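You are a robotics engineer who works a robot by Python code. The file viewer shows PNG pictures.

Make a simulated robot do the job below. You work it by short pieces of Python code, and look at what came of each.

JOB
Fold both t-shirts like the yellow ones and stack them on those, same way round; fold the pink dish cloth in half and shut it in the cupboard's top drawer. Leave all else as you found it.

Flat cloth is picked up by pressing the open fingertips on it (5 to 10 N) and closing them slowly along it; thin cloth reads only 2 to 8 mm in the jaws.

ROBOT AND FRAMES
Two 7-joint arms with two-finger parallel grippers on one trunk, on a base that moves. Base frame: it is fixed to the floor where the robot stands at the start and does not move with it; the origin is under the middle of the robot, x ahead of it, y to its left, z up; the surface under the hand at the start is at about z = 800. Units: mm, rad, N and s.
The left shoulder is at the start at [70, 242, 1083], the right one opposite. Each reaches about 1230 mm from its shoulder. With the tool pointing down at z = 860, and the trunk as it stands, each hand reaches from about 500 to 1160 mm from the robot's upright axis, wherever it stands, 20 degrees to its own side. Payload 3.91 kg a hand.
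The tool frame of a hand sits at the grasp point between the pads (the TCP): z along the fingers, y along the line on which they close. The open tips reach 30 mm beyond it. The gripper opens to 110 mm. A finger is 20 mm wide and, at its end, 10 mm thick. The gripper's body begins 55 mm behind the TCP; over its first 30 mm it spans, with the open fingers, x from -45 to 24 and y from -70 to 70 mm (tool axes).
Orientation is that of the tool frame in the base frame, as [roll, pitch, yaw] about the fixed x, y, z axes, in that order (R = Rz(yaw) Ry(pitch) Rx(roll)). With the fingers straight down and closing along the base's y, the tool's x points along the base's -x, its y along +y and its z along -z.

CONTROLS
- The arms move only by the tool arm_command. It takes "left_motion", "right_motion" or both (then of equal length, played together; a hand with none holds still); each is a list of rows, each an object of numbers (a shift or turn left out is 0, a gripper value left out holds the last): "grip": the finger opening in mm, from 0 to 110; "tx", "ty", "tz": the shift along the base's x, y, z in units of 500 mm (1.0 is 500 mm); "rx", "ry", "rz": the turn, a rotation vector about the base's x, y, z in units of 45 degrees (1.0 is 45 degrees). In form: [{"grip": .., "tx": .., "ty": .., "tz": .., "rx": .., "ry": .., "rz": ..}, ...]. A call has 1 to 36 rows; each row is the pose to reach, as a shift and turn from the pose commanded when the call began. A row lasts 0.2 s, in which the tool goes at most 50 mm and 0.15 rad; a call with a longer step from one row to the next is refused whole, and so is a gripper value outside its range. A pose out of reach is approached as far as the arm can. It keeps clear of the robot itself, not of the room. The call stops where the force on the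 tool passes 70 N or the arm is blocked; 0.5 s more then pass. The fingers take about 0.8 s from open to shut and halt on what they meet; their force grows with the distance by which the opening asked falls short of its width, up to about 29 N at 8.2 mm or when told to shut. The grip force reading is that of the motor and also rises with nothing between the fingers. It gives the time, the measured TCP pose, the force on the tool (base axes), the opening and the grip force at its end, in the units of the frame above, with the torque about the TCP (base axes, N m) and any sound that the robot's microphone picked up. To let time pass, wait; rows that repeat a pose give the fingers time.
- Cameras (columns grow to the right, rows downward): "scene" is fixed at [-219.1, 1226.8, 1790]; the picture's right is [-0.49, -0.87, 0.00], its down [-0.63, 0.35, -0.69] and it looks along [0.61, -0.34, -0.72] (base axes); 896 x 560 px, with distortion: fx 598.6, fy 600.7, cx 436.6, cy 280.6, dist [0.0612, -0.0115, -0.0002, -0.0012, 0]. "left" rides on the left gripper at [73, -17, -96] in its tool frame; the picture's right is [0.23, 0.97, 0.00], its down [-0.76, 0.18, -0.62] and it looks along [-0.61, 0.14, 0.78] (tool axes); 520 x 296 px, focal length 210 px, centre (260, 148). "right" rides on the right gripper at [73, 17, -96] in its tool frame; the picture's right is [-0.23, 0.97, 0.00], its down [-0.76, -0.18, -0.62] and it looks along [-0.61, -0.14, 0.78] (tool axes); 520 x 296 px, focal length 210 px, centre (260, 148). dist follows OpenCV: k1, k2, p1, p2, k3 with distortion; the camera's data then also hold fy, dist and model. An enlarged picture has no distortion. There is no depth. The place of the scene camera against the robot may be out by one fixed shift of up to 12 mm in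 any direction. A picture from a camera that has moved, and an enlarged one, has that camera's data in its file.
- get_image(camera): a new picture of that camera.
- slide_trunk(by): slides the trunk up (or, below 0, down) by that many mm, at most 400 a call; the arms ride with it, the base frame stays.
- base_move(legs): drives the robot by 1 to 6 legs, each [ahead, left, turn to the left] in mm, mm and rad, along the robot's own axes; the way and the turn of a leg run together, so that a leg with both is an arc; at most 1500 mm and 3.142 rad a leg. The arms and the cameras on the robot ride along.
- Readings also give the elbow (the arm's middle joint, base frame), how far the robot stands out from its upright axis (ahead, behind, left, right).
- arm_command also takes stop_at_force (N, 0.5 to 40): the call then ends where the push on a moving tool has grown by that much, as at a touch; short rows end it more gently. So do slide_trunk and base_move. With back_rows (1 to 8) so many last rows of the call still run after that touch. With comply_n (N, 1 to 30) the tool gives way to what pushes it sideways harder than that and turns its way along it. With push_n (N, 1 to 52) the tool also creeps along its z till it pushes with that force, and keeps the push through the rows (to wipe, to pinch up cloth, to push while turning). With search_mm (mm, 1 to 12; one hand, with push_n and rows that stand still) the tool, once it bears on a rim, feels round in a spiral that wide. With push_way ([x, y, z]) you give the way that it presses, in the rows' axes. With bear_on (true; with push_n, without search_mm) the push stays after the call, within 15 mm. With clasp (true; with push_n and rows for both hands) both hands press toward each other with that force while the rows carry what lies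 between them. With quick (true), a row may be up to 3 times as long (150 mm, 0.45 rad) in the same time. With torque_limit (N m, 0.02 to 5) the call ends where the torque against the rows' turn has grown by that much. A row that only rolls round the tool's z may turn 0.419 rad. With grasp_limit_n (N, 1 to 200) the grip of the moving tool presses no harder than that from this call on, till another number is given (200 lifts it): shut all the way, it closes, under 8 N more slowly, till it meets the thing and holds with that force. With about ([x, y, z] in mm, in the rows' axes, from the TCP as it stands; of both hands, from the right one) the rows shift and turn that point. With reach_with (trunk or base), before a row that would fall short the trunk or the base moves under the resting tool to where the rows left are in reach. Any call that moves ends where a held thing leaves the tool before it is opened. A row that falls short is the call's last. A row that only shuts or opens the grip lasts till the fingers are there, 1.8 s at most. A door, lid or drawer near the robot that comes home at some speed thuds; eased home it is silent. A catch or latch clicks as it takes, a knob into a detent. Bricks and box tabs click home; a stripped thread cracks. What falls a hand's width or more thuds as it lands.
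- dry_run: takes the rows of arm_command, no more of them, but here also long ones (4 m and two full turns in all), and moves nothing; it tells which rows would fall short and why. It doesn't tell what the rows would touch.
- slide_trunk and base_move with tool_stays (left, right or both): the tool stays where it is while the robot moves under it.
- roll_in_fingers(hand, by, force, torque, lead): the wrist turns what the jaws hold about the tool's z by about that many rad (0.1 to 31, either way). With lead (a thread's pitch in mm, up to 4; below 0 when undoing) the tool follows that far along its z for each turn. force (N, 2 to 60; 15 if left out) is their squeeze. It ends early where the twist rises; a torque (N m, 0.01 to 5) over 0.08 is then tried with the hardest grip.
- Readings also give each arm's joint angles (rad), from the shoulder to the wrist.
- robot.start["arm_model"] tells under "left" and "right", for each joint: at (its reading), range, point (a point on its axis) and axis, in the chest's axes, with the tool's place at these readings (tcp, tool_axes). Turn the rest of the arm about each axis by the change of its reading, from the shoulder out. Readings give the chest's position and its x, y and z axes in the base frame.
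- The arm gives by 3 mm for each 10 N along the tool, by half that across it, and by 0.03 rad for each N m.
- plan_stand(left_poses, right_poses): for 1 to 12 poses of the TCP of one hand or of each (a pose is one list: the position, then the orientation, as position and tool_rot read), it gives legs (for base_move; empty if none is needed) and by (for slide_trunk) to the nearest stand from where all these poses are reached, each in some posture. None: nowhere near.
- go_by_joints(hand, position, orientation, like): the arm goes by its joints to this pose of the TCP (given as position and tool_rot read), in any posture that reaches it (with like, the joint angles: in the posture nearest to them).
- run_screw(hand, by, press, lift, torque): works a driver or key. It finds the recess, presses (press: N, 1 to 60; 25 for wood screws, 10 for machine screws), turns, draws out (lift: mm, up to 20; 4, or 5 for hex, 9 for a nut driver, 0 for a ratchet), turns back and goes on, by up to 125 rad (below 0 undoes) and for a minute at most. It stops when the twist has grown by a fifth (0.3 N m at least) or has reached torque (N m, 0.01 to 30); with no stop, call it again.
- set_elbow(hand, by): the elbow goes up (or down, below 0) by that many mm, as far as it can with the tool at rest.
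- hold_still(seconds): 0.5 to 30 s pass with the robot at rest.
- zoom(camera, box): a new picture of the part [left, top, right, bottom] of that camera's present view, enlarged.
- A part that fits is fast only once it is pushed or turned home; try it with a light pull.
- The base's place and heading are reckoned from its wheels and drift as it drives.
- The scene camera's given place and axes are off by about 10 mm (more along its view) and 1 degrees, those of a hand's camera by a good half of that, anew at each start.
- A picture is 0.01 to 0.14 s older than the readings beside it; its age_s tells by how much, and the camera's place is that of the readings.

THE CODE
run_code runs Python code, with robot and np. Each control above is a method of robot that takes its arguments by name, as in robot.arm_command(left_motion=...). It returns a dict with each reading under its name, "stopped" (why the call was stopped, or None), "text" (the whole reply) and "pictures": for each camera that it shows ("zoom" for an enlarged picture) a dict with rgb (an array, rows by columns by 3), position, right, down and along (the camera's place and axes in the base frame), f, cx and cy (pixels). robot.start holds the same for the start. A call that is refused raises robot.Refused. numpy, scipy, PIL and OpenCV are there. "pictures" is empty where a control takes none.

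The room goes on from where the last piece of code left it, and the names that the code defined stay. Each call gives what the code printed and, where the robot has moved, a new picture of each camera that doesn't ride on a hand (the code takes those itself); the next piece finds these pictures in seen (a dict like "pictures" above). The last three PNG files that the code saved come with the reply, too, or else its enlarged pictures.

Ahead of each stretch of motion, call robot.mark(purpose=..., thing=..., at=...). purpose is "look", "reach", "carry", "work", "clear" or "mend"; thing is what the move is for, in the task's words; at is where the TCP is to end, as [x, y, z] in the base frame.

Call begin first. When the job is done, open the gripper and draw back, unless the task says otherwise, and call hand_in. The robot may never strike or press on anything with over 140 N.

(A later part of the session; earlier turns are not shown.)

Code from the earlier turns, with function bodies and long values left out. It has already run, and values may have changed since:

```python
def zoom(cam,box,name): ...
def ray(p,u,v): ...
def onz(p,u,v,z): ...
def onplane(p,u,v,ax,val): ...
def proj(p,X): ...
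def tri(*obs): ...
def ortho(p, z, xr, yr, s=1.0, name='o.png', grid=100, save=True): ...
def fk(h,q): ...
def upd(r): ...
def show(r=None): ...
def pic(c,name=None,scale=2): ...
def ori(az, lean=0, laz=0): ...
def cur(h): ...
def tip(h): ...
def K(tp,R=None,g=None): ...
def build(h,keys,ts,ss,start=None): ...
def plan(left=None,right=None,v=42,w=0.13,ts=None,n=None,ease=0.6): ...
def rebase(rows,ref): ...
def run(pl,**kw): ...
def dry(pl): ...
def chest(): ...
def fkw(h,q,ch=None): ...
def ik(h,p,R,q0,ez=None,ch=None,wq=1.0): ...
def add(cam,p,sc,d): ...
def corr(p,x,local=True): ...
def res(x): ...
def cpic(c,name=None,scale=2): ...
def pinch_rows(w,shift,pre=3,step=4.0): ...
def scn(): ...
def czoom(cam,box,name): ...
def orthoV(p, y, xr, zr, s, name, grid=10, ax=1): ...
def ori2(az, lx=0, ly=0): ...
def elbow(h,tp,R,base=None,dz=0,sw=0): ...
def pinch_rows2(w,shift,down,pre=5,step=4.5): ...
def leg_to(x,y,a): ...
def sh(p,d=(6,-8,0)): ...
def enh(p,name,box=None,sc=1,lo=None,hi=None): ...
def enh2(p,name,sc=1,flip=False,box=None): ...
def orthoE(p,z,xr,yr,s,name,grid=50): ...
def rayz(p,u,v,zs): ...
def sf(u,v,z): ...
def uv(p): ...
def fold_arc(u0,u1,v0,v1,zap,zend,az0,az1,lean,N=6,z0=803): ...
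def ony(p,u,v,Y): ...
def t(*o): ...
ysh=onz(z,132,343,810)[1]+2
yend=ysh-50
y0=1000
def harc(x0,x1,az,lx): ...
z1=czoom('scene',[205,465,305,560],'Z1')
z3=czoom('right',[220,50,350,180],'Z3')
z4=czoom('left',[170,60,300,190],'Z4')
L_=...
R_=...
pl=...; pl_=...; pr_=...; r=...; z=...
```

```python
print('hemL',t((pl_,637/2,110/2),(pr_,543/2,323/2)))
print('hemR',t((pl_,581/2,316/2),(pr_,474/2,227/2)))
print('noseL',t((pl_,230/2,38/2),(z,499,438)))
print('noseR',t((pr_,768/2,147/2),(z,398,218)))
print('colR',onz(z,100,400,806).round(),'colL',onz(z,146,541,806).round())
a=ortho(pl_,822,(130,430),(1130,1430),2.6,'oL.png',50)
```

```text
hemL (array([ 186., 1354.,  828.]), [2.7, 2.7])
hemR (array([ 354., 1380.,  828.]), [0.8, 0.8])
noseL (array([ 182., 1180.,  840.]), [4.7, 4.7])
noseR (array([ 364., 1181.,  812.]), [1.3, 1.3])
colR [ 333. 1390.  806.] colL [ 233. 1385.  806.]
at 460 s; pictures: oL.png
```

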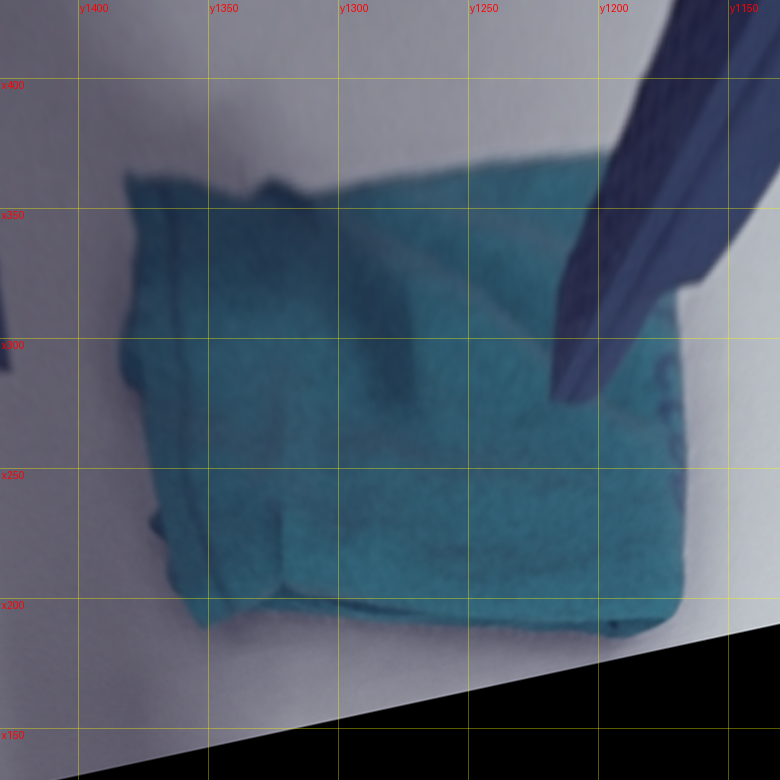

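```python
robot.mark(purpose="work",thing="teal t-shirt packet, half turn",at=[275,1274,850])
pl=plan(left=[K([258,1280,880],ori2(-2,4,1),110),K([275,1274,840],ori2(-3,0,0),110)],v=32)
r=run(pl); show()
n=22
ang=np.radians(180)
s=(1-np.cos(np.linspace(0,np.pi,n+1)[1:]))/2*0.35+np.linspace(0,1,n+1)[1:]*0.65
rows=[dict(grip=110) for _ in range(7)]+[dict(grip=110,rz=float(ang*k/(np.pi/4))) for k in s]
d=robot.dry_run(left_motion=rows); print(d['text'][:300])
if 'every row' in d['text']:
    r=robot.arm_command(left_motion=rows,push_n=3.5); upd(r); show(); print(tip('left'))
    pl_=cpic('left','L'); pr_=cpic('right','R'); z=czoom('scene',[150,370,490,560],'Z')
```

```text
>> ["left joints allow a turn about the tool's z of: [2.793, -3.142]"]
left [ 275.  1274.2  869.7] [3.14, 0.0, 3.09] F [0.4 0.5 0. ] g 110.0 0.1 elb [-209.0, 1159.0, 1178.0] q [1.57, 0.29, -1.79, 1.48, 1.58, -1.34, -0.19]
right [ 480.4 1318.6  963.1] [-3.09, 0.38, 0.02] F [0.2 0.6 0.5] g 55.6 0.0 elb [682.0, 819.0, 1206.0] q [1.63, 0.75, -1.74, 1.36, 1.99, -1.28, -1.3]
t 461.2 stopped None base [0.7, 485.8, 1.318] chest [-0.0, 501.8, 1185.7]
every row is in reach
left [ 275.3 1274.   841.8] [-3.14, 0.01, -0.05] F [0.8 0.7 2.3] g 109.9 0.0 elb [-213.0, 1153.0, 1107.0] q [1.42, 0.3, -1.63, 1.46, 1.43, -1.45, 2.94]
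right [ 480.6 1318.9  962.9] [-3.09, 0.38, 0.02] F [0.3 0.7 0.4] g 55.6 0.1 elb [682.0, 819.0, 1206.0] q [1.63, 0.75, -1.74, 1.36, 1.99, -1.28, -1.3]
t 467.4 stopped None base [0.7, 485.8, 1.318] chest [0.1, 501.6, 1185.8]
[ 275.1 1274.   811.8]
at 470 s; pictures: scene, L.png, R.png, Z.png
```

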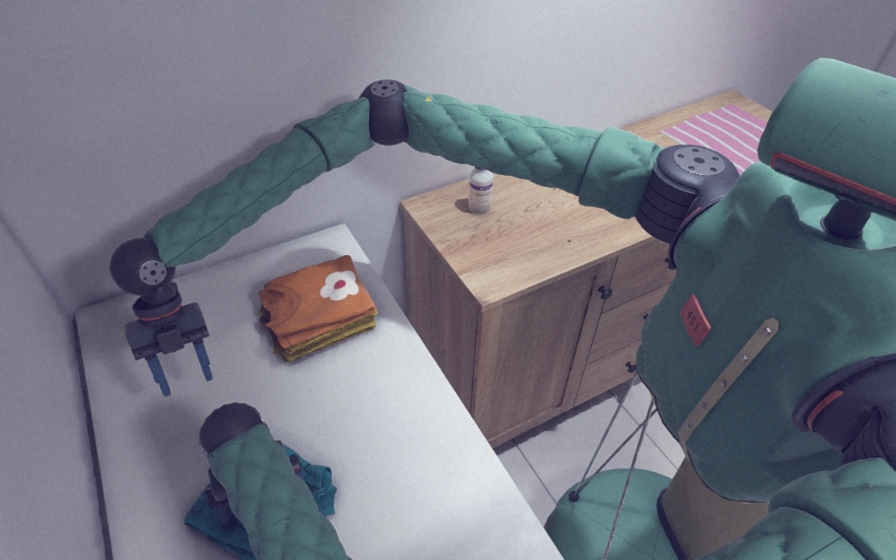

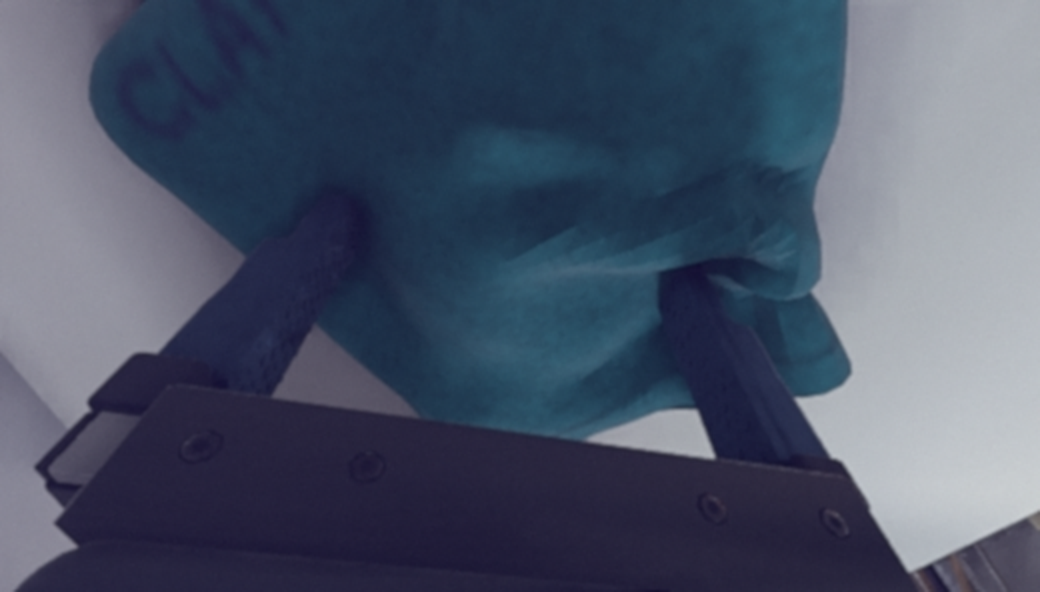

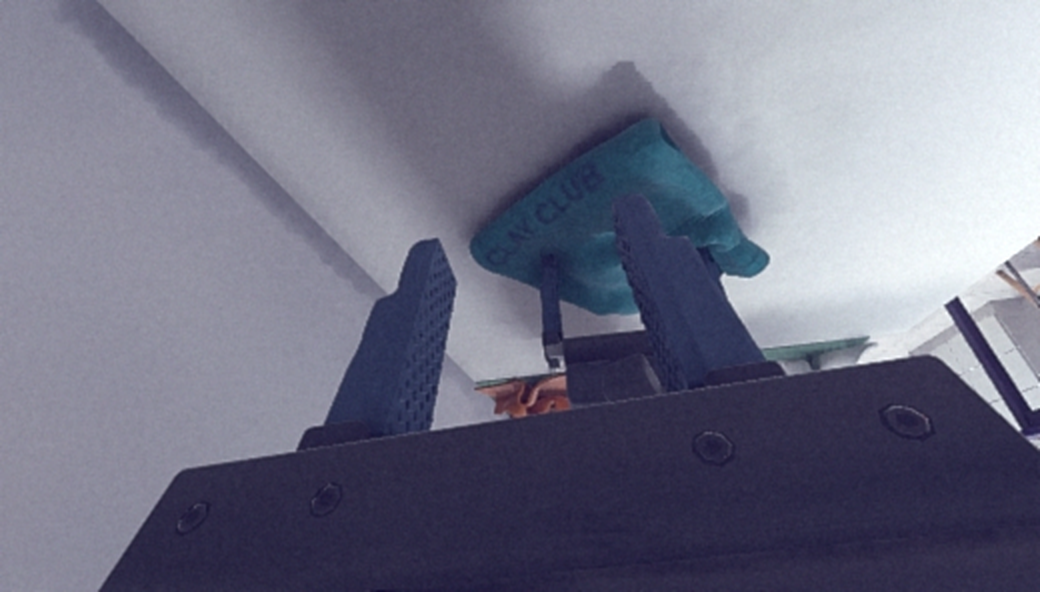

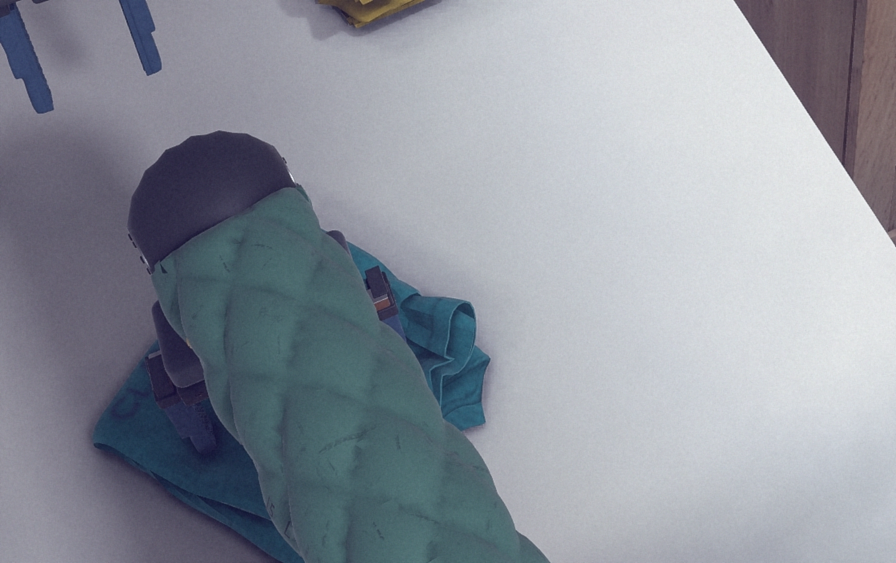

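```python
print('nose far',t((pr_,470/2,245/2),(z,93,441),(pl_,90/2,90/2)))
print('nose near',onz(pr_,655/2,119/2,818).round())
for (u,v) in [(520,200),(580,160)]: print(onz(pr_,u/2,v/2,818).round())
print('hem corner',t((pr_,770/2,258/2),(z,470,305),(pl_,850/2,372/2)))
print('collar',onz(z,490,358,806).round(),onz(z,485,425,806).round())
a=ortho(pr_,820,(100,450),(1100,1450),2.4,'oR.png',50)
z3=czoom('right',[220,45,400,170],'Z3'); enh2(z3,'Z3e',2)
```

```text
nose far (array([ 306., 1399.,  809.]), [3.9, 0.7, 4.3])
nose near [ 409. 1254.  818.]
[ 363. 1343.  818.]
[ 389. 1298.  818.]
hem corner (array([ 266., 1161.,  840.]), [3.6, 2.8, 3.4])
collar [ 243. 1164.  806.] [ 204. 1182.  806.]
at 473 s; pictures: oR.png, Z3.png, Z3e.png
```

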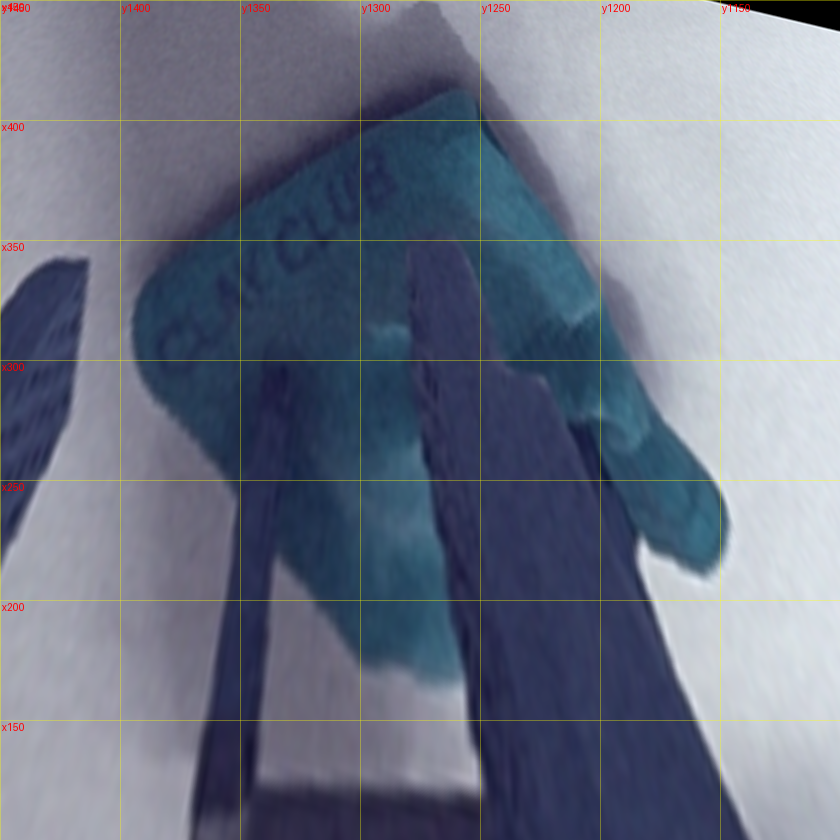

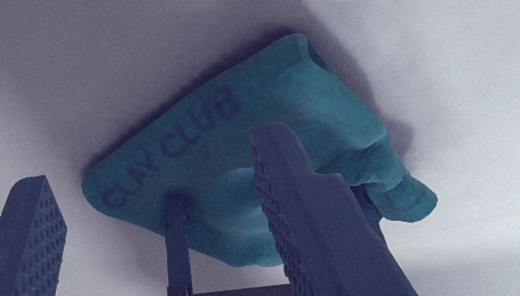

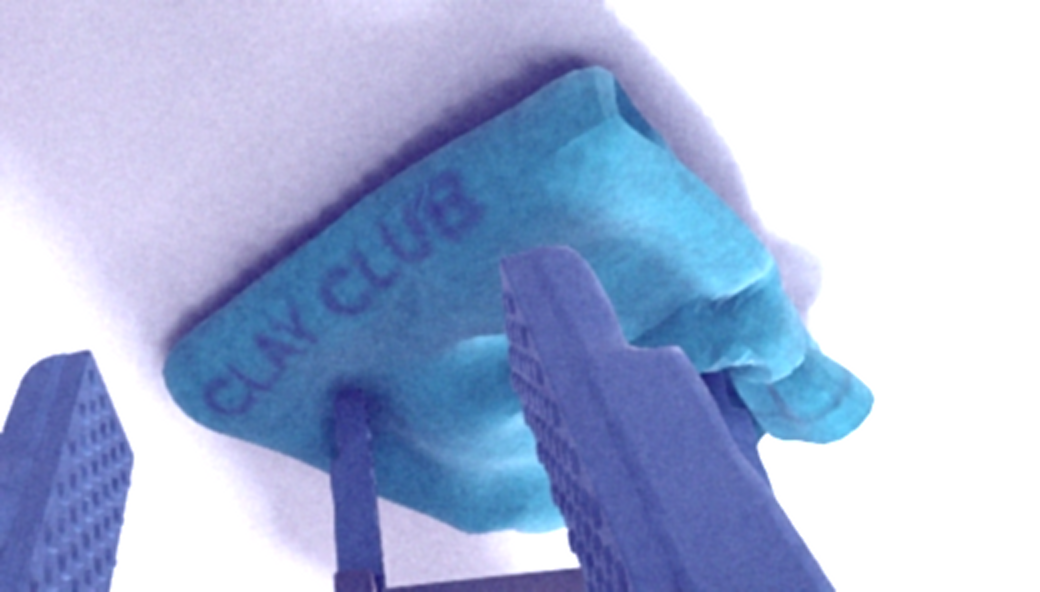

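```python
robot.mark(purpose="reach",thing="teal t-shirt packet, folded edge",at=[318,1362,925])
nrm=np.array([0.83,0.56]); tg=np.array([0.56,-0.83])
def lean_t(az,l,ln=0):  # l: lean along +tg, ln: along +nrm
    v=l*tg+ln*nrm; return ori2(az,v[0],v[1])
pl=plan(left=[K([275,1274,860],ori2(172,0,0),110),K([272,1285,895],ori2(115,0,0),95),K([280,1315,905],ori2(45,0,0),80),K([300,1345,900],ori2(-15,2,-3),66),K([318,1358,893],lean_t(-56,7),60)],
        right=[K([478,1315,935],ori2(178,-22,3),56),K([490,1295,935],ori2(170,-22,5),58),K([470,1265,925],ori2(155,-19,10),60),K([435,1248,908],ori2(138,-15,14),60),K([402,1250,893],lean_t(124,-20),60)],v=42,w=0.26)
r=robot.dry_run(left_motion=pl['left_motion'],right_motion=pl['right_motion']) if isinstance(pl,dict) and 'left_motion' in pl else None
print(type(pl), list(pl.keys()) if isinstance(pl,dict) else len(pl))
r=dry(pl)
```

```text
<class 'dict'> ['left_motion', 'right_motion']
dry 23 rows: every row is in reach
at 475 s; pictures: scene
```

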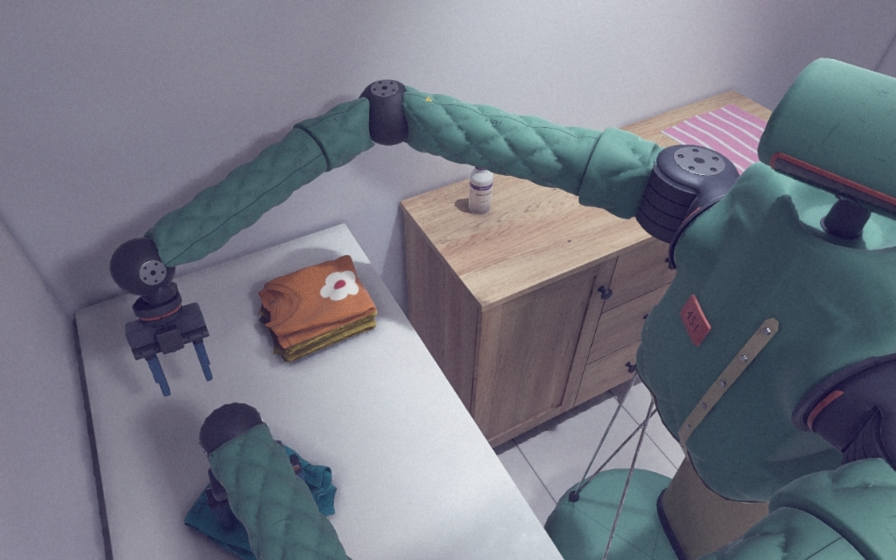

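```python
for row in pl['left_motion'][:5]: print({k:round(v,3) for k,v in row.items()})
r=run(pl,quick=True); show()
pl_=cpic('left','L'); pr_=cpic('right','R'); z=czoom('scene',[150,370,490,560],'Z')
```

```text
{'tx': -0.0, 'ty': -0.0, 'tz': 0.035, 'rx': -0.0, 'ry': -0.004, 'rz': -0.022, 'grip': 109.95}
{'tx': -0.0, 'ty': -0.0, 'tz': 0.075, 'rx': -0.0, 'ry': -0.008, 'rz': -0.068, 'grip': 110.0}
{'tx': -0.001, 'ty': 0.0, 'tz': 0.102, 'rx': -0.0, 'ry': -0.009, 'rz': -0.142, 'grip': 107.0}
{'tx': -0.001, 'ty': 0.001, 'tz': 0.12, 'rx': -0.001, 'ry': -0.009, 'rz': -0.282, 'grip': 104.0}
{'tx': -0.003, 'ty': 0.005, 'tz': 0.136, 'rx': -0.002, 'ry': -0.009, 'rz': -0.5, 'grip': 101.0}
>> ["left joints allow a turn about the tool's z of: [1.571, -4.363]", "right joints allow a turn about the tool's z of: [2.967, -2.967]"]
left [ 315.7 1361.   920.7] [-3.14, 0.12, 2.17] F [-0.1  0.8 -0.4] g 59.0 0.0 elb [-153.0, 1153.0, 1142.0] q [1.49, 0.19, -1.56, 1.13, 1.61, -1.51, -1.35]
right [ 408.1 1241.1  921.5] [-3.13, 0.35, -0.95] F [0.3 0.7 0.3] g 58.6 0.0 elb [710.0, 773.0, 1234.0] q [1.73, 0.84, -1.93, 1.79, 1.58, -0.96, 0.07]
t 483.4 stopped None base [0.7, 485.8, 1.318] chest [0.5, 501.5, 1185.1]
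at 483 s; pictures: scene, L.png, R.png, Z.png
```

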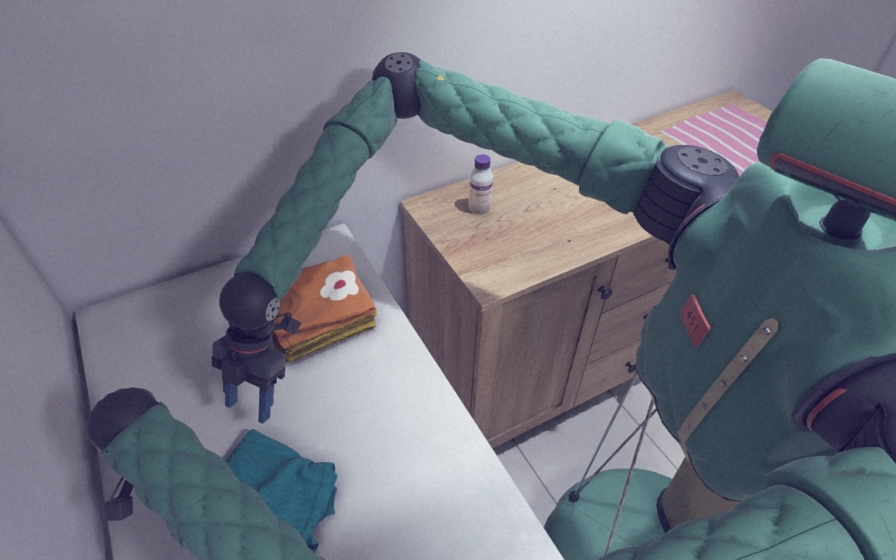

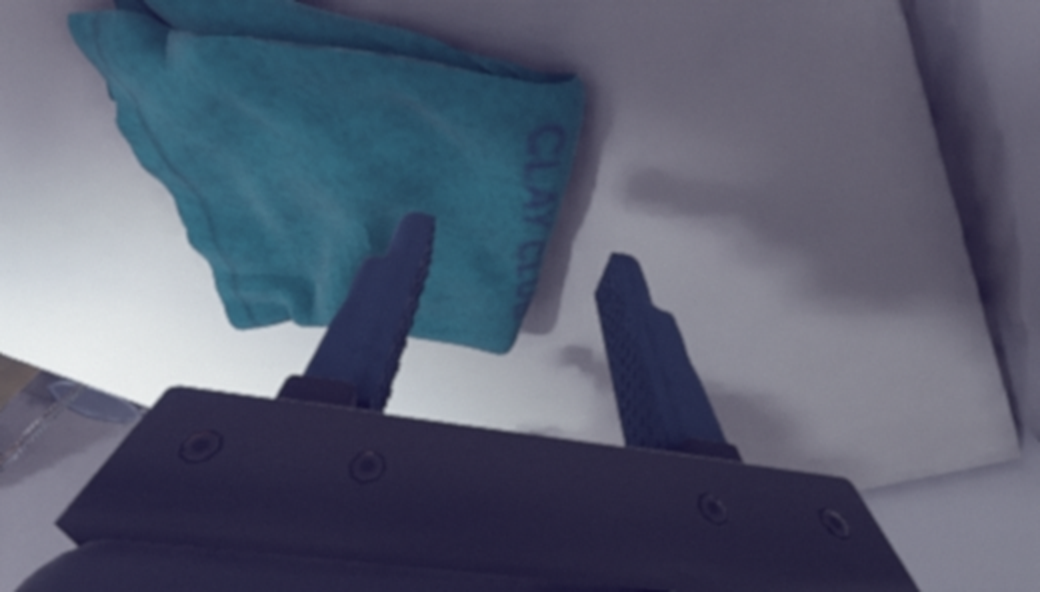

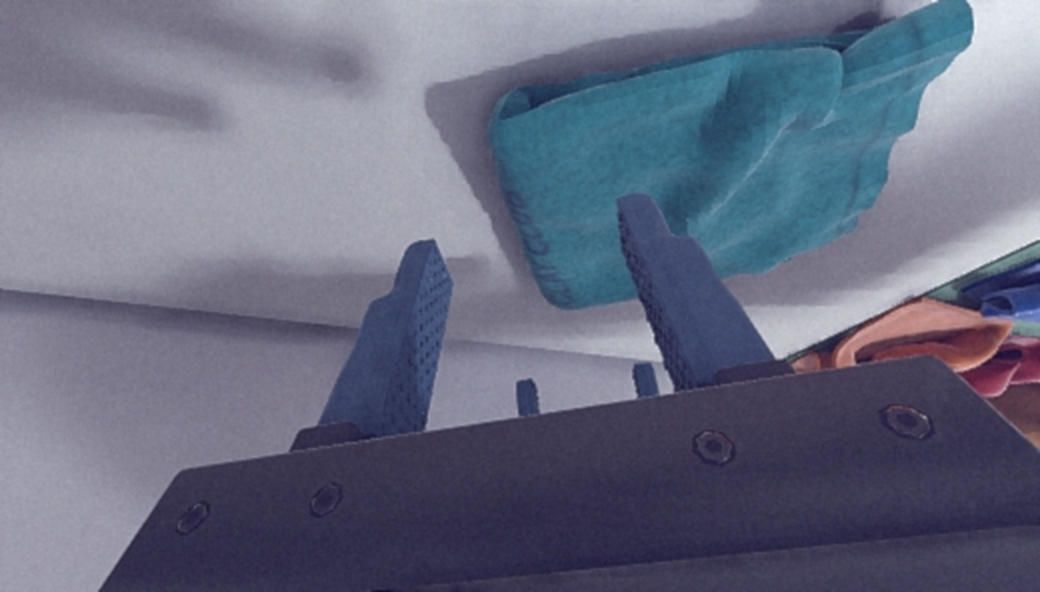

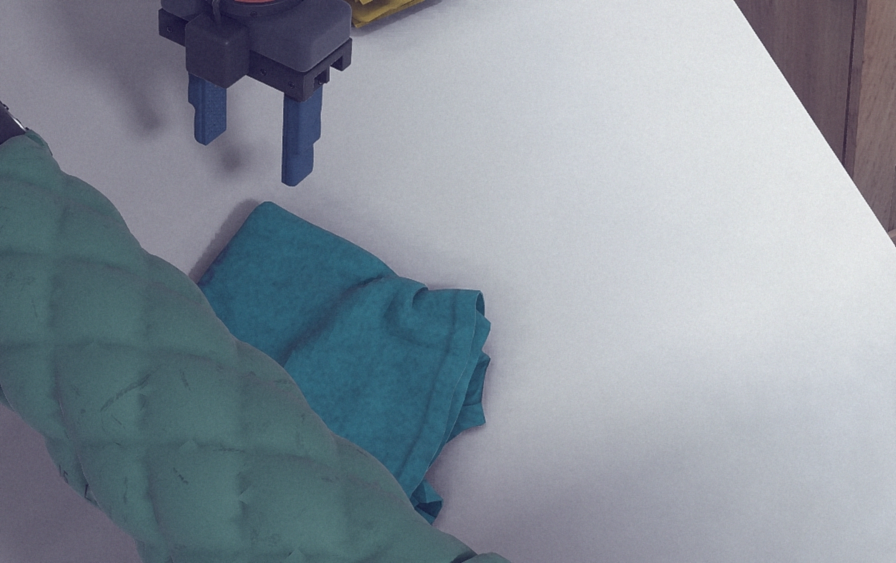

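```python
print('far',t((pl_,582/2,82/2),(pr_,560/2,306/2)))
print('near',t((pl_,510/2,349/2),(pr_,497/2,112/2),(z,266,202)))
for (u,v) in [(584,90),(565,190),(540,275),(516,340)]: print('L',onz(pl_,u/2,v/2,817).round())
for (u,v) in [(490,130),(503,200),(525,255),(548,300)]: print('R',onz(pr_,u/2,v/2,817).round())
a=ortho(pl_,818,(100,450),(1100,1450),2.4,'oL.png',50)
a=ortho(pr_,818,(100,450),(1100,1450),2.4,'oR.png',50)
```

```text
far (array([ 307., 1394.,  822.]), [2.0, 2.0])
near (array([ 410., 1254.,  825.]), [2.4, 2.8, 3.5])
L [ 313. 1393.  817.]
L [ 345. 1356.  817.]
L [ 380. 1308.  817.]
L [ 415. 1254.  817.]
R [ 407. 1266.  817.]
R [ 386. 1305.  817.]
R [ 354. 1347.  817.]
R [ 314. 1394.  817.]
at 483 s; pictures: oL.png, oR.png
```

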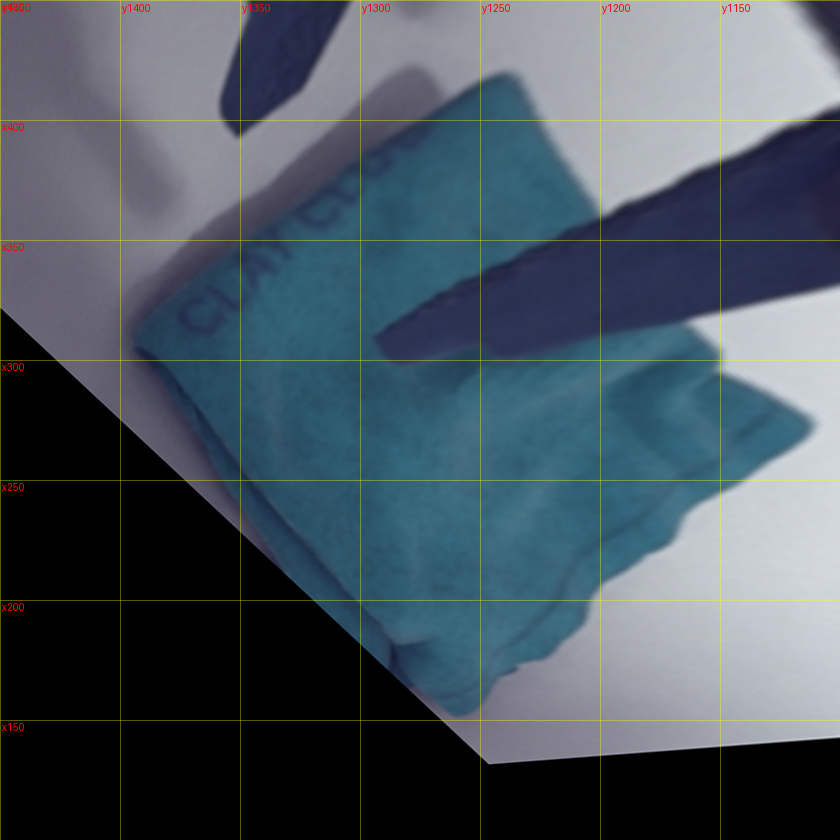

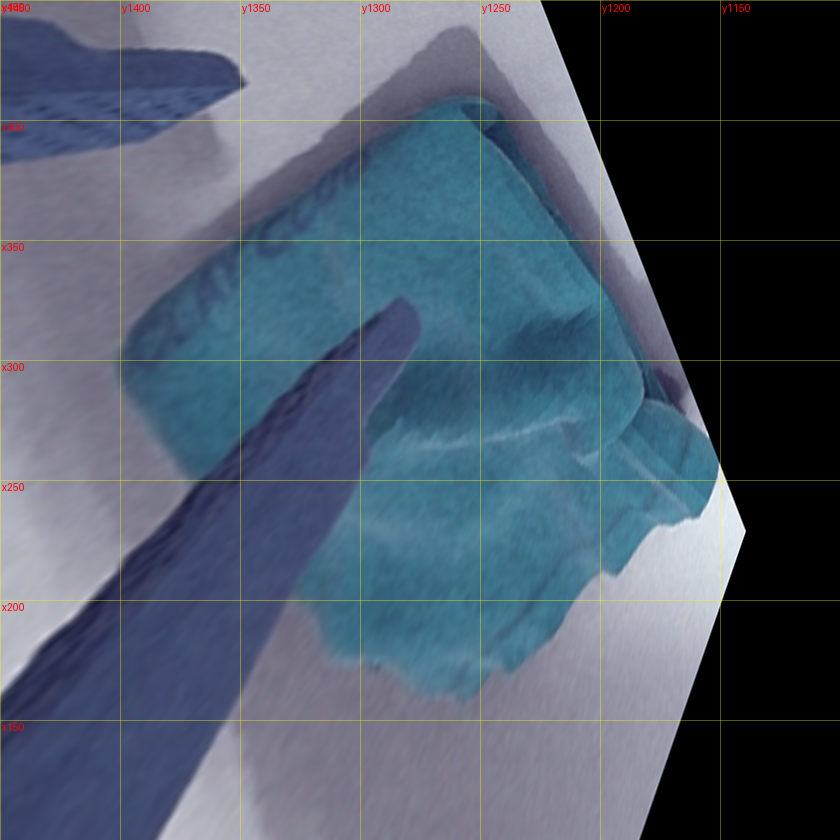

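```python
nrm=np.array([0.812,0.583]); tg=np.array([0.583,-0.812])
robot.mark(purpose="reach",thing="teal t-shirt packet, folded edge",at=[304,1362,838])
pl=plan(left=[K([319.5,1372,850],lean_t(-54.3,7,-4),60),K([319.5,1373.8,820],lean_t(-54.3,7,-5),60)],
        right=[K([395,1266,850],lean_t(125.7,-14,-4),60),K([394.4,1269.4,820],lean_t(125.7,-12,-5),60)],v=24)
r=dry(pl)
print(pinch_rows(60,[-18,-13],pre=2)[:5])
if 'every row' in r['text']:
    r=run(pl); show()
    pl_=cpic('left','L'); pr_=cpic('right','R')
```

```text
dry 4 rows: every row is in reach
[{}, {}, {'grip': 56.0, 'tx': -0.0024, 'ty': -0.0017333333333333335}, {'grip': 52.0, 'tx': -0.0048, 'ty': -0.003466666666666667}, {'grip': 48.0, 'tx': -0.0072, 'ty': -0.0052}]
>> ["left joints allow a turn about the tool's z of: [1.396, -4.363]", "right joints allow a turn about the tool's z of: [3.316, -2.793]"]
left [ 319.5 1377.6  850.4] [-3.05, 0.12, 2.2] F [ 0.5  0.2 -0.2] g 59.0 0.1 elb [-115.0, 1143.0, 1112.0] q [1.43, 0.12, -1.6, 0.97, 1.61, -1.51, -1.42]
right [ 399.9 1266.2  848.8] [3.05, 0.21, -0.94] F [0.1 0.8 0.5] g 58.6 0.0 elb [676.0, 827.0, 1205.0] q [1.64, 0.73, -1.94, 1.62, 1.7, -1.03, -0.06]
t 484.7 stopped None base [0.7, 485.7, 1.318] chest [0.5, 502.3, 1188.7]
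at 487 s; pictures: scene, L.png, R.png
```

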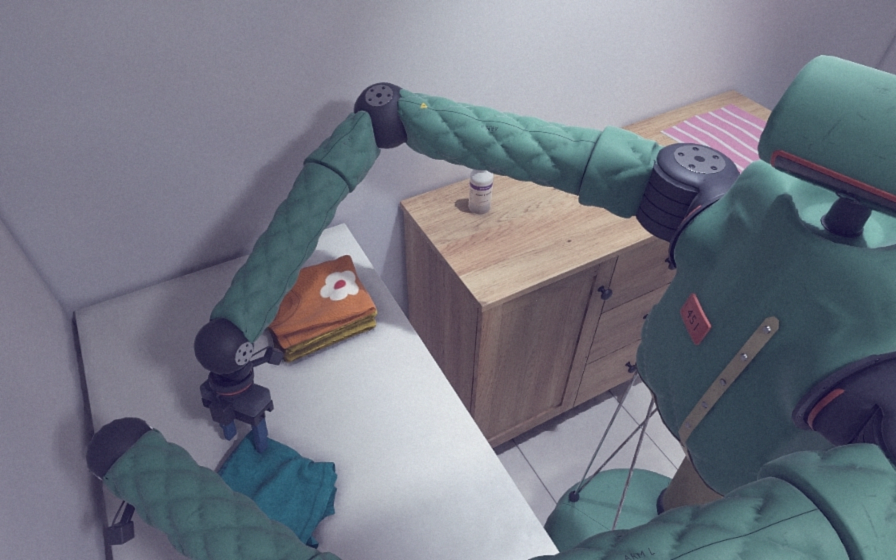

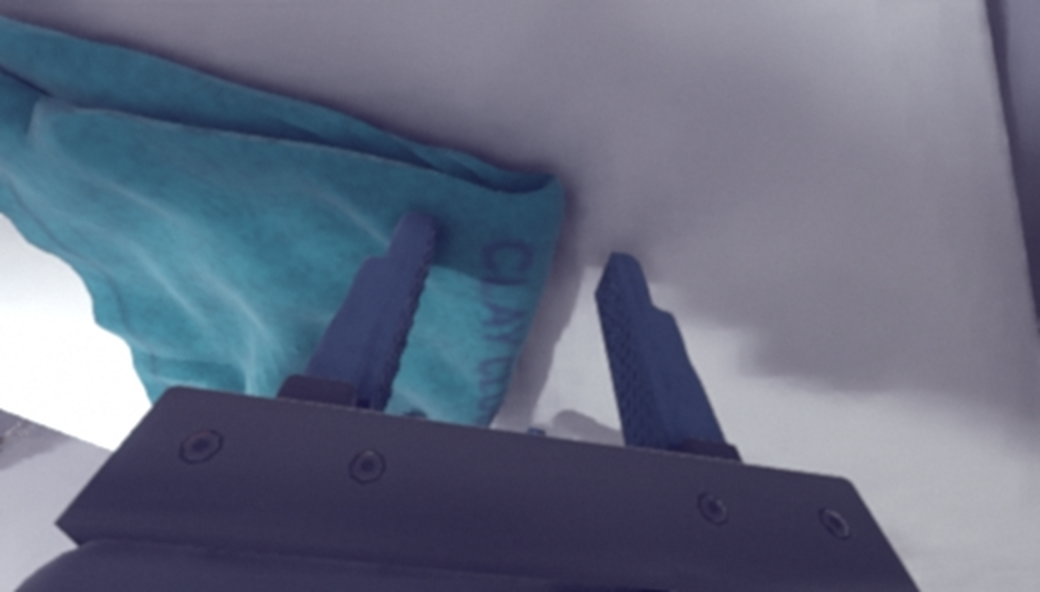

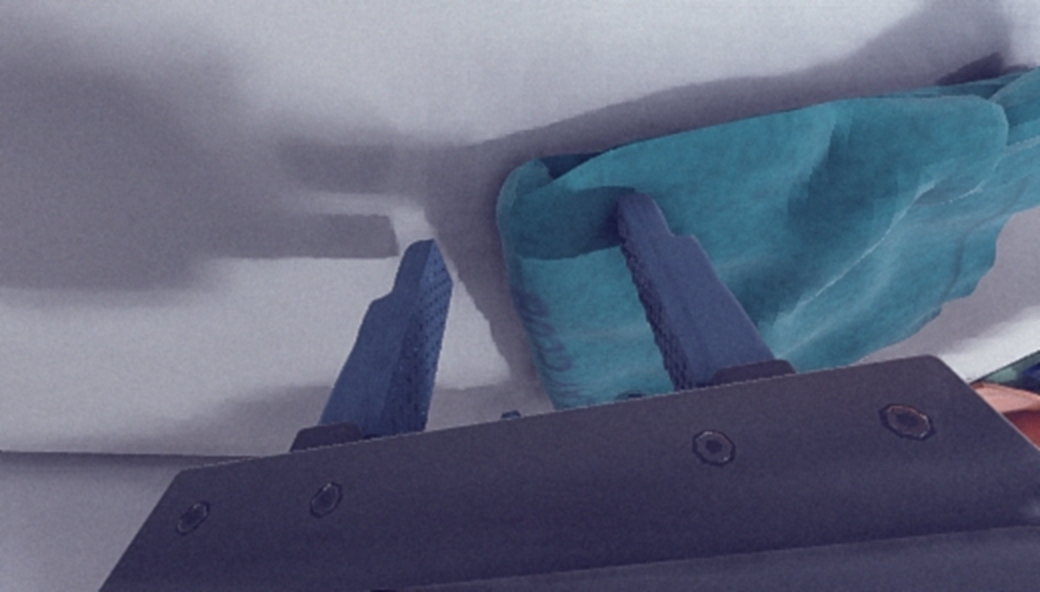

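```python
sft=list(-17*nrm)
r=robot.arm_command(left_motion=pinch_rows(60,sft,pre=7,step=5.0),right_motion=pinch_rows(60,sft,pre=7,step=5.0),push_n=6,push_way=[0,0,-1]); upd(r); show()
tl,tr=tip('left'),tip('right'); print(tl,tr,np.linalg.norm(tl-tr))
pl_=cpic('left','L'); pr_=cpic('right','R')
zs=czoom('scene',[235,235,395,375],'Zs')
```

```text
left [ 305.7 1368.4  838.7] [-3.06, 0.12, 2.2] F [1.5 0.9 6.9] g 8.0 26.1 elb [-134.0, 1145.0, 1103.0] q [1.41, 0.15, -1.6, 1.03, 1.59, -1.5, -1.39]
right [ 386.3 1256.6  837.5] [3.06, 0.21, -0.95] F [1.2 1.7 6.3] g 8.0 28.6 elb [675.0, 828.0, 1198.0] q [1.62, 0.72, -1.94, 1.64, 1.67, -1.02, -0.01]
t 491.4 stopped None base [0.7, 485.8, 1.318] chest [-0.0, 500.9, 1188.7]
[ 305.8 1363.9  809. ] [ 380.6 1260.1  808.3] 127.93873375682271
at 494 s; pictures: scene, L.png, R.png, Zs.png
```

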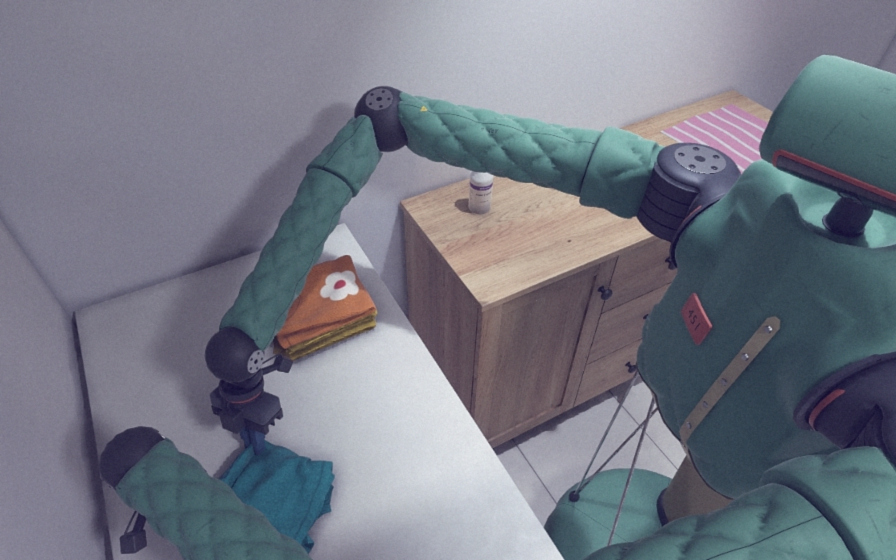

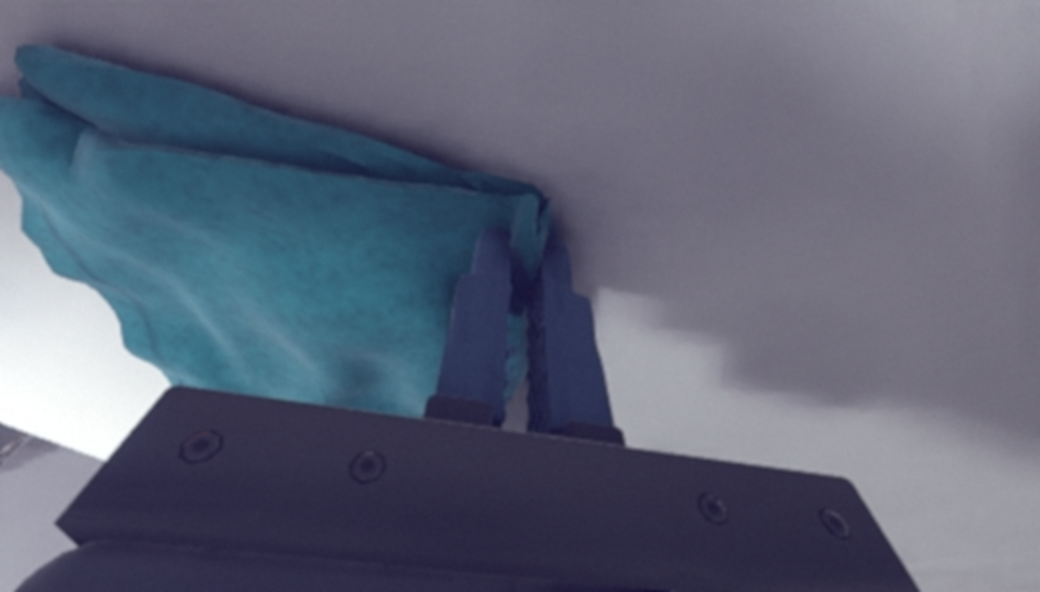

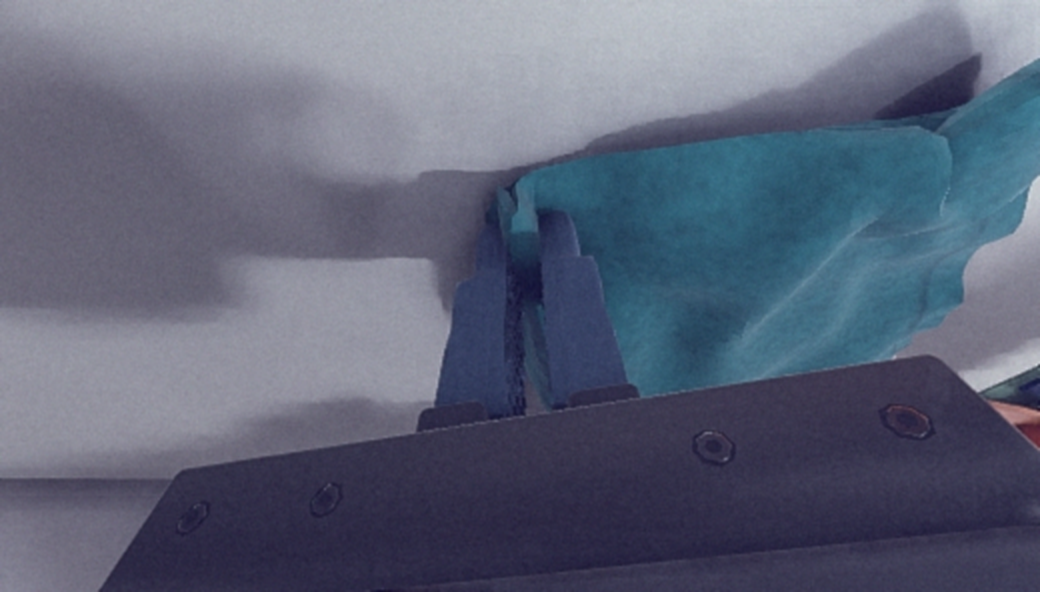

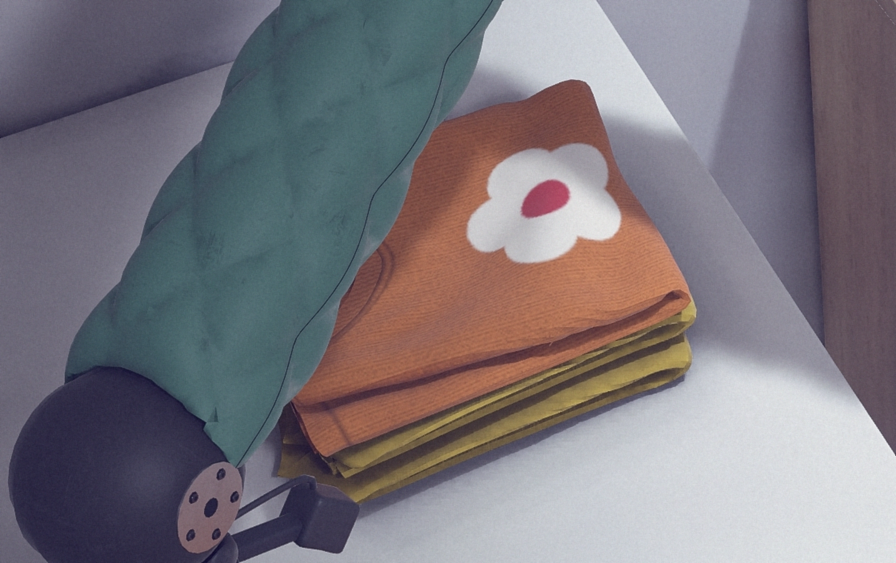

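```python
def pair(c,az,ll,lr,ln,d=128.5):
    a=np.radians(az); tg_=np.array([np.cos(a),np.sin(a)]); n_=np.array([-np.sin(a),np.cos(a)])
    c=np.array(c,float)
    pL=c.copy(); pL[:2]-=tg_*d/2; pR=c.copy(); pR[:2]+=tg_*d/2
    vl=ll*tg_+ln*n_; vr=lr*tg_+ln*n_
    return K(pL,ori2(az,vl[0],vl[1])),K(pR,ori2(az+180,vr[0],vr[1]))
W=[pair((335,1306,860),-54.3,8,-12,-6),pair((305,1283,945),-52,9,-12,-6),pair((285,1255,1030),-44,11,-12,-3),pair((370,1235,1085),-25,14,-12,2),pair((520,1222,1098),-8,17,-11,7),pair((630,1190,1095),0,18,-10,10)]
robot.mark(purpose="carry",thing="teal t-shirt to the stack",at=[557,1185,1123])
pl=plan(left=[w[0] for w in W],right=[w[1] for w in W],v=32)
r=dry(pl)
if 'every row' in r['text']:
    r=run(pl); show()
    pl_=cpic('left','L'); pr_=cpic('right','R'); zs=czoom('scene',[160,160,400,380],'Zs')
```

```text
dry 32 rows: every row is in reach
>> ["left joints allow a turn about the tool's z of: [2.967, -2.967]", "right joints allow a turn about the tool's z of: [4.538, -1.571]"]
left [ 555.7 1185.6 1121. ] [2.96, 0.3, 3.08] F [ 1.   0.4 -0.6] g 7.1 22.9 elb [-10.0, 1110.0, 1257.0] q [1.7, -0.09, -1.5, 1.23, 1.49, -1.35, -0.02]
right [ 699.7 1184.3 1121.8] [-2.97, 0.16, 0.03] F [-0.5  0.8  0.2] g 7.5 26.8 elb [762.0, 645.0, 1261.0] q [1.87, 1.09, -1.74, 1.5, 1.83, -1.48, -1.43]
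t 502.3 stopped None base [0.7, 485.8, 1.318] chest [3.6, 499.5, 1184.4]
at 505 s; pictures: scene, L.png, R.png, Zs.png
```

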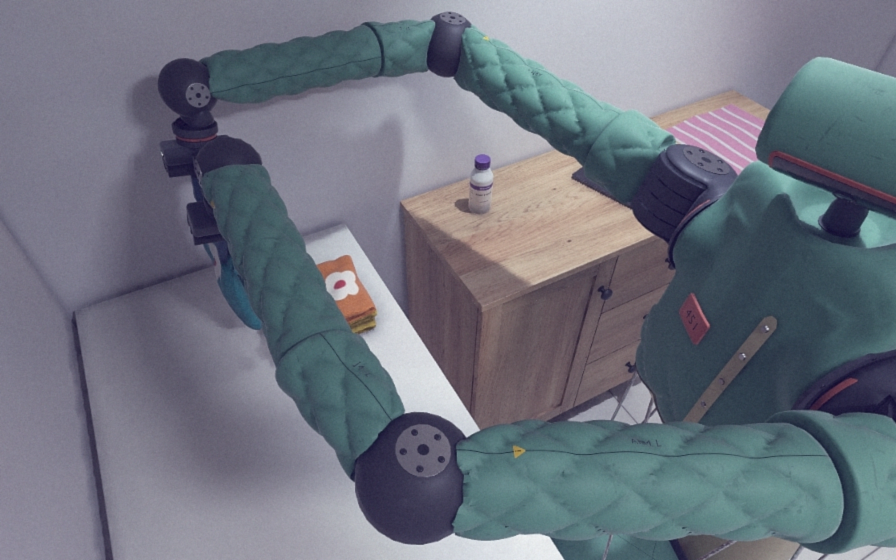

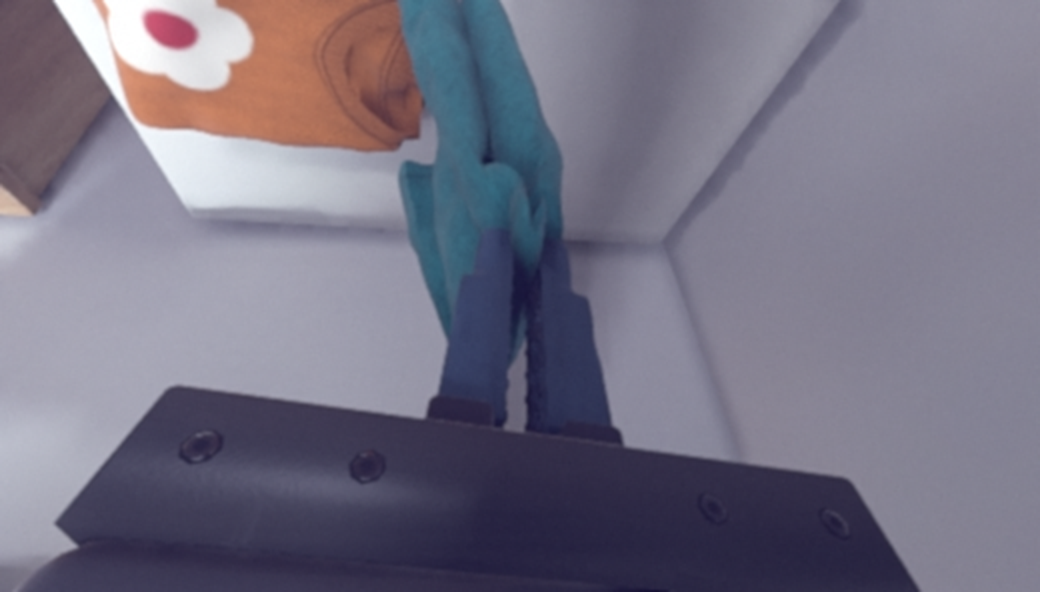

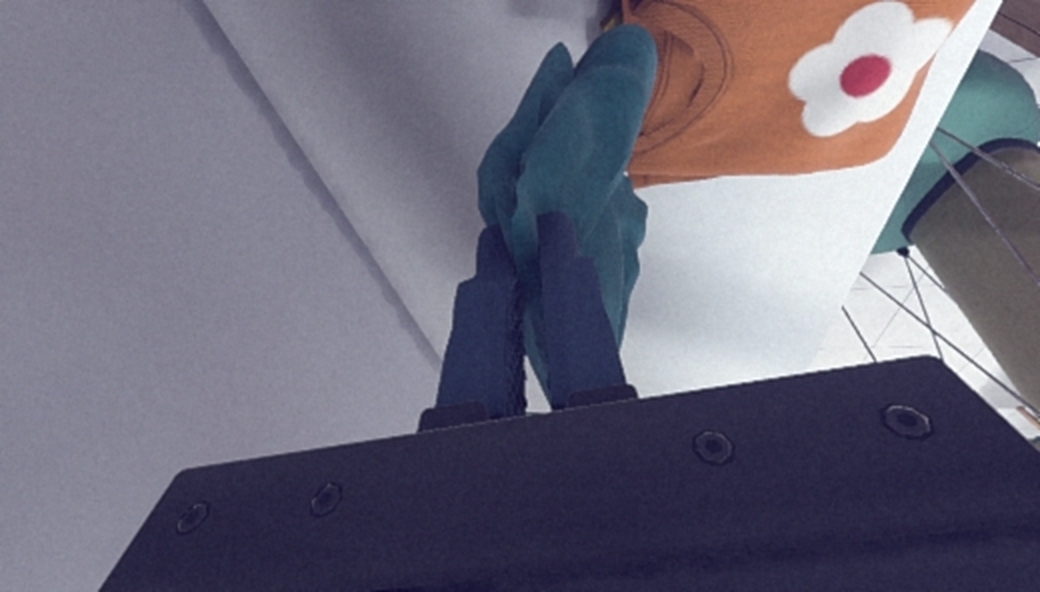

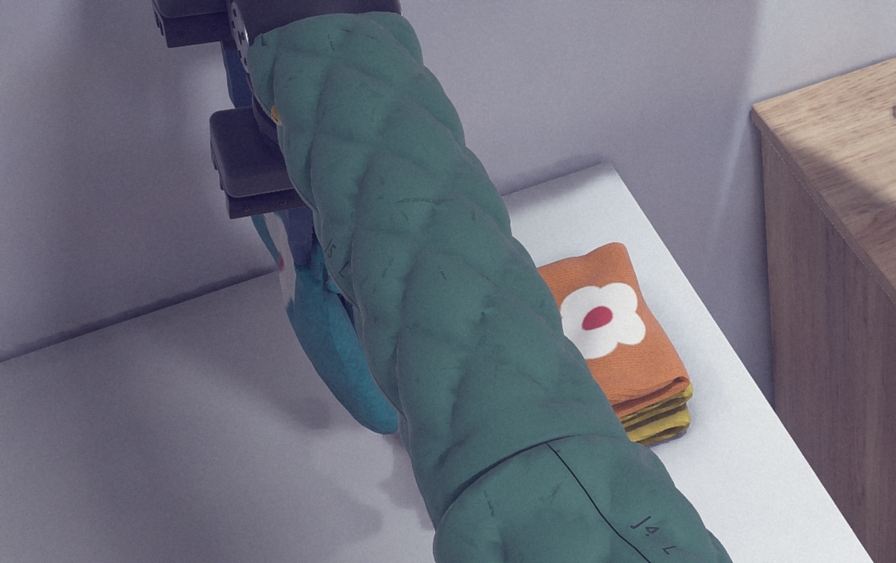

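```python
print('hem R',t((pr_,650/2,35/2),(pl_,402/2,165/2)),t((pr_,625/2,25/2),(pl_,425/2,165/2)))
def onx(p,u,v,X):
    d=ray(p,u,v); d=np.array(d[1] if isinstance(d,tuple) else d); o=np.array(p['position']); return (o+d*(X-o[0])/d[0]).round()
for X in (545,560,575): print('scene end',onx(zs,385,433,X))
for zz in (890,905,920): print('collar half R',onz(pr_,560/2,42/2,zz).round(),'hem L',onz(pr_,645/2,215/2,zz).round())
print('orange corners', onz(pl_,140/2,125/2,875).round(),onz(pl_,418/2,137/2,865).round(),onz(pr_,885/2,160/2,875).round(),onz(pr_,635/2,187/2,865).round())
print(t((pl_,171/2,29/2),(pr_,865/2,75/2),(zs,597,318)))
print(t((zs,688,380),(pr_,885/2,160/2)),t((zs,620,244),(pl_,138/2,122/2)))
```

```text
hem R (array([ 689., 1137.,  913.]), [1.4, 1.4]) (array([ 694., 1153.,  905.]), [0.5, 0.5])
scene end [ 545. 1191.  921.]
scene end [ 560. 1190.  904.]
scene end [ 575. 1189.  888.]
collar half R [ 688. 1194.  890.] hem L [ 536. 1141.  890.]
collar half R [ 692. 1192.  905.] hem L [ 548. 1142.  905.]
collar half R [ 697. 1190.  920.] hem L [ 560. 1143.  920.]
orange corners [705. 940. 875.] [ 698. 1147.  865.] [555. 961. 875.] [ 549. 1148.  865.]
(array([626., 997., 877.]), [3.0, 0.6, 2.5])
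(array([543., 954., 858.]), [2.4, 2.4]) (array([689., 951., 888.]), [2.4, 2.4])
at 505 s; pictures: none, as the robot has not moved
```

```python
robot.mark(purpose="carry",thing="teal t-shirt onto the stack",at=[560,1085,1050])
W=[pair((632,1193,1060),0,18,-10,10),pair((632,1175,1046),0,18,-10,12),pair((632,1135,1040),0,18,-10,17),pair((632,1095,1022),0,18,-10,24)]
pl=plan(left=[w[0] for w in W],right=[w[1] for w in W],v=18)
r=dry(pl)
if 'every row' in r['text']:
    r=run(pl); show()
    pl_=cpic('left','L'); pr_=cpic('right','R'); zs=czoom('scene',[200,190,400,380],'Zs')
```

```text
dry 11 rows: every row is in reach
>> ["left joints allow a turn about the tool's z of: [3.316, -3.142]", "right joints allow a turn about the tool's z of: [4.363, -1.571]"]
left [ 559.4 1082.4 1047.7] [2.7, 0.29, 3.01] F [ 0.4  1.  -0.8] g 7.0 22.4 elb [2.0, 1105.0, 1258.0] q [1.71, -0.11, -1.65, 1.5, 1.21, -1.3, 0.31]
right [ 701.5 1082.8 1049.6] [-2.72, 0.17, 0.07] F [-0.3  0.8  0.1] g 7.5 27.2 elb [788.0, 502.0, 1209.0] q [1.77, 1.37, -1.72, 1.83, 1.72, -1.16, -1.43]
t 508.3 stopped None base [0.7, 485.7, 1.318] chest [3.9, 497.4, 1185.3]
at 509 s; pictures: scene, L.png, R.png, Zs.png
```

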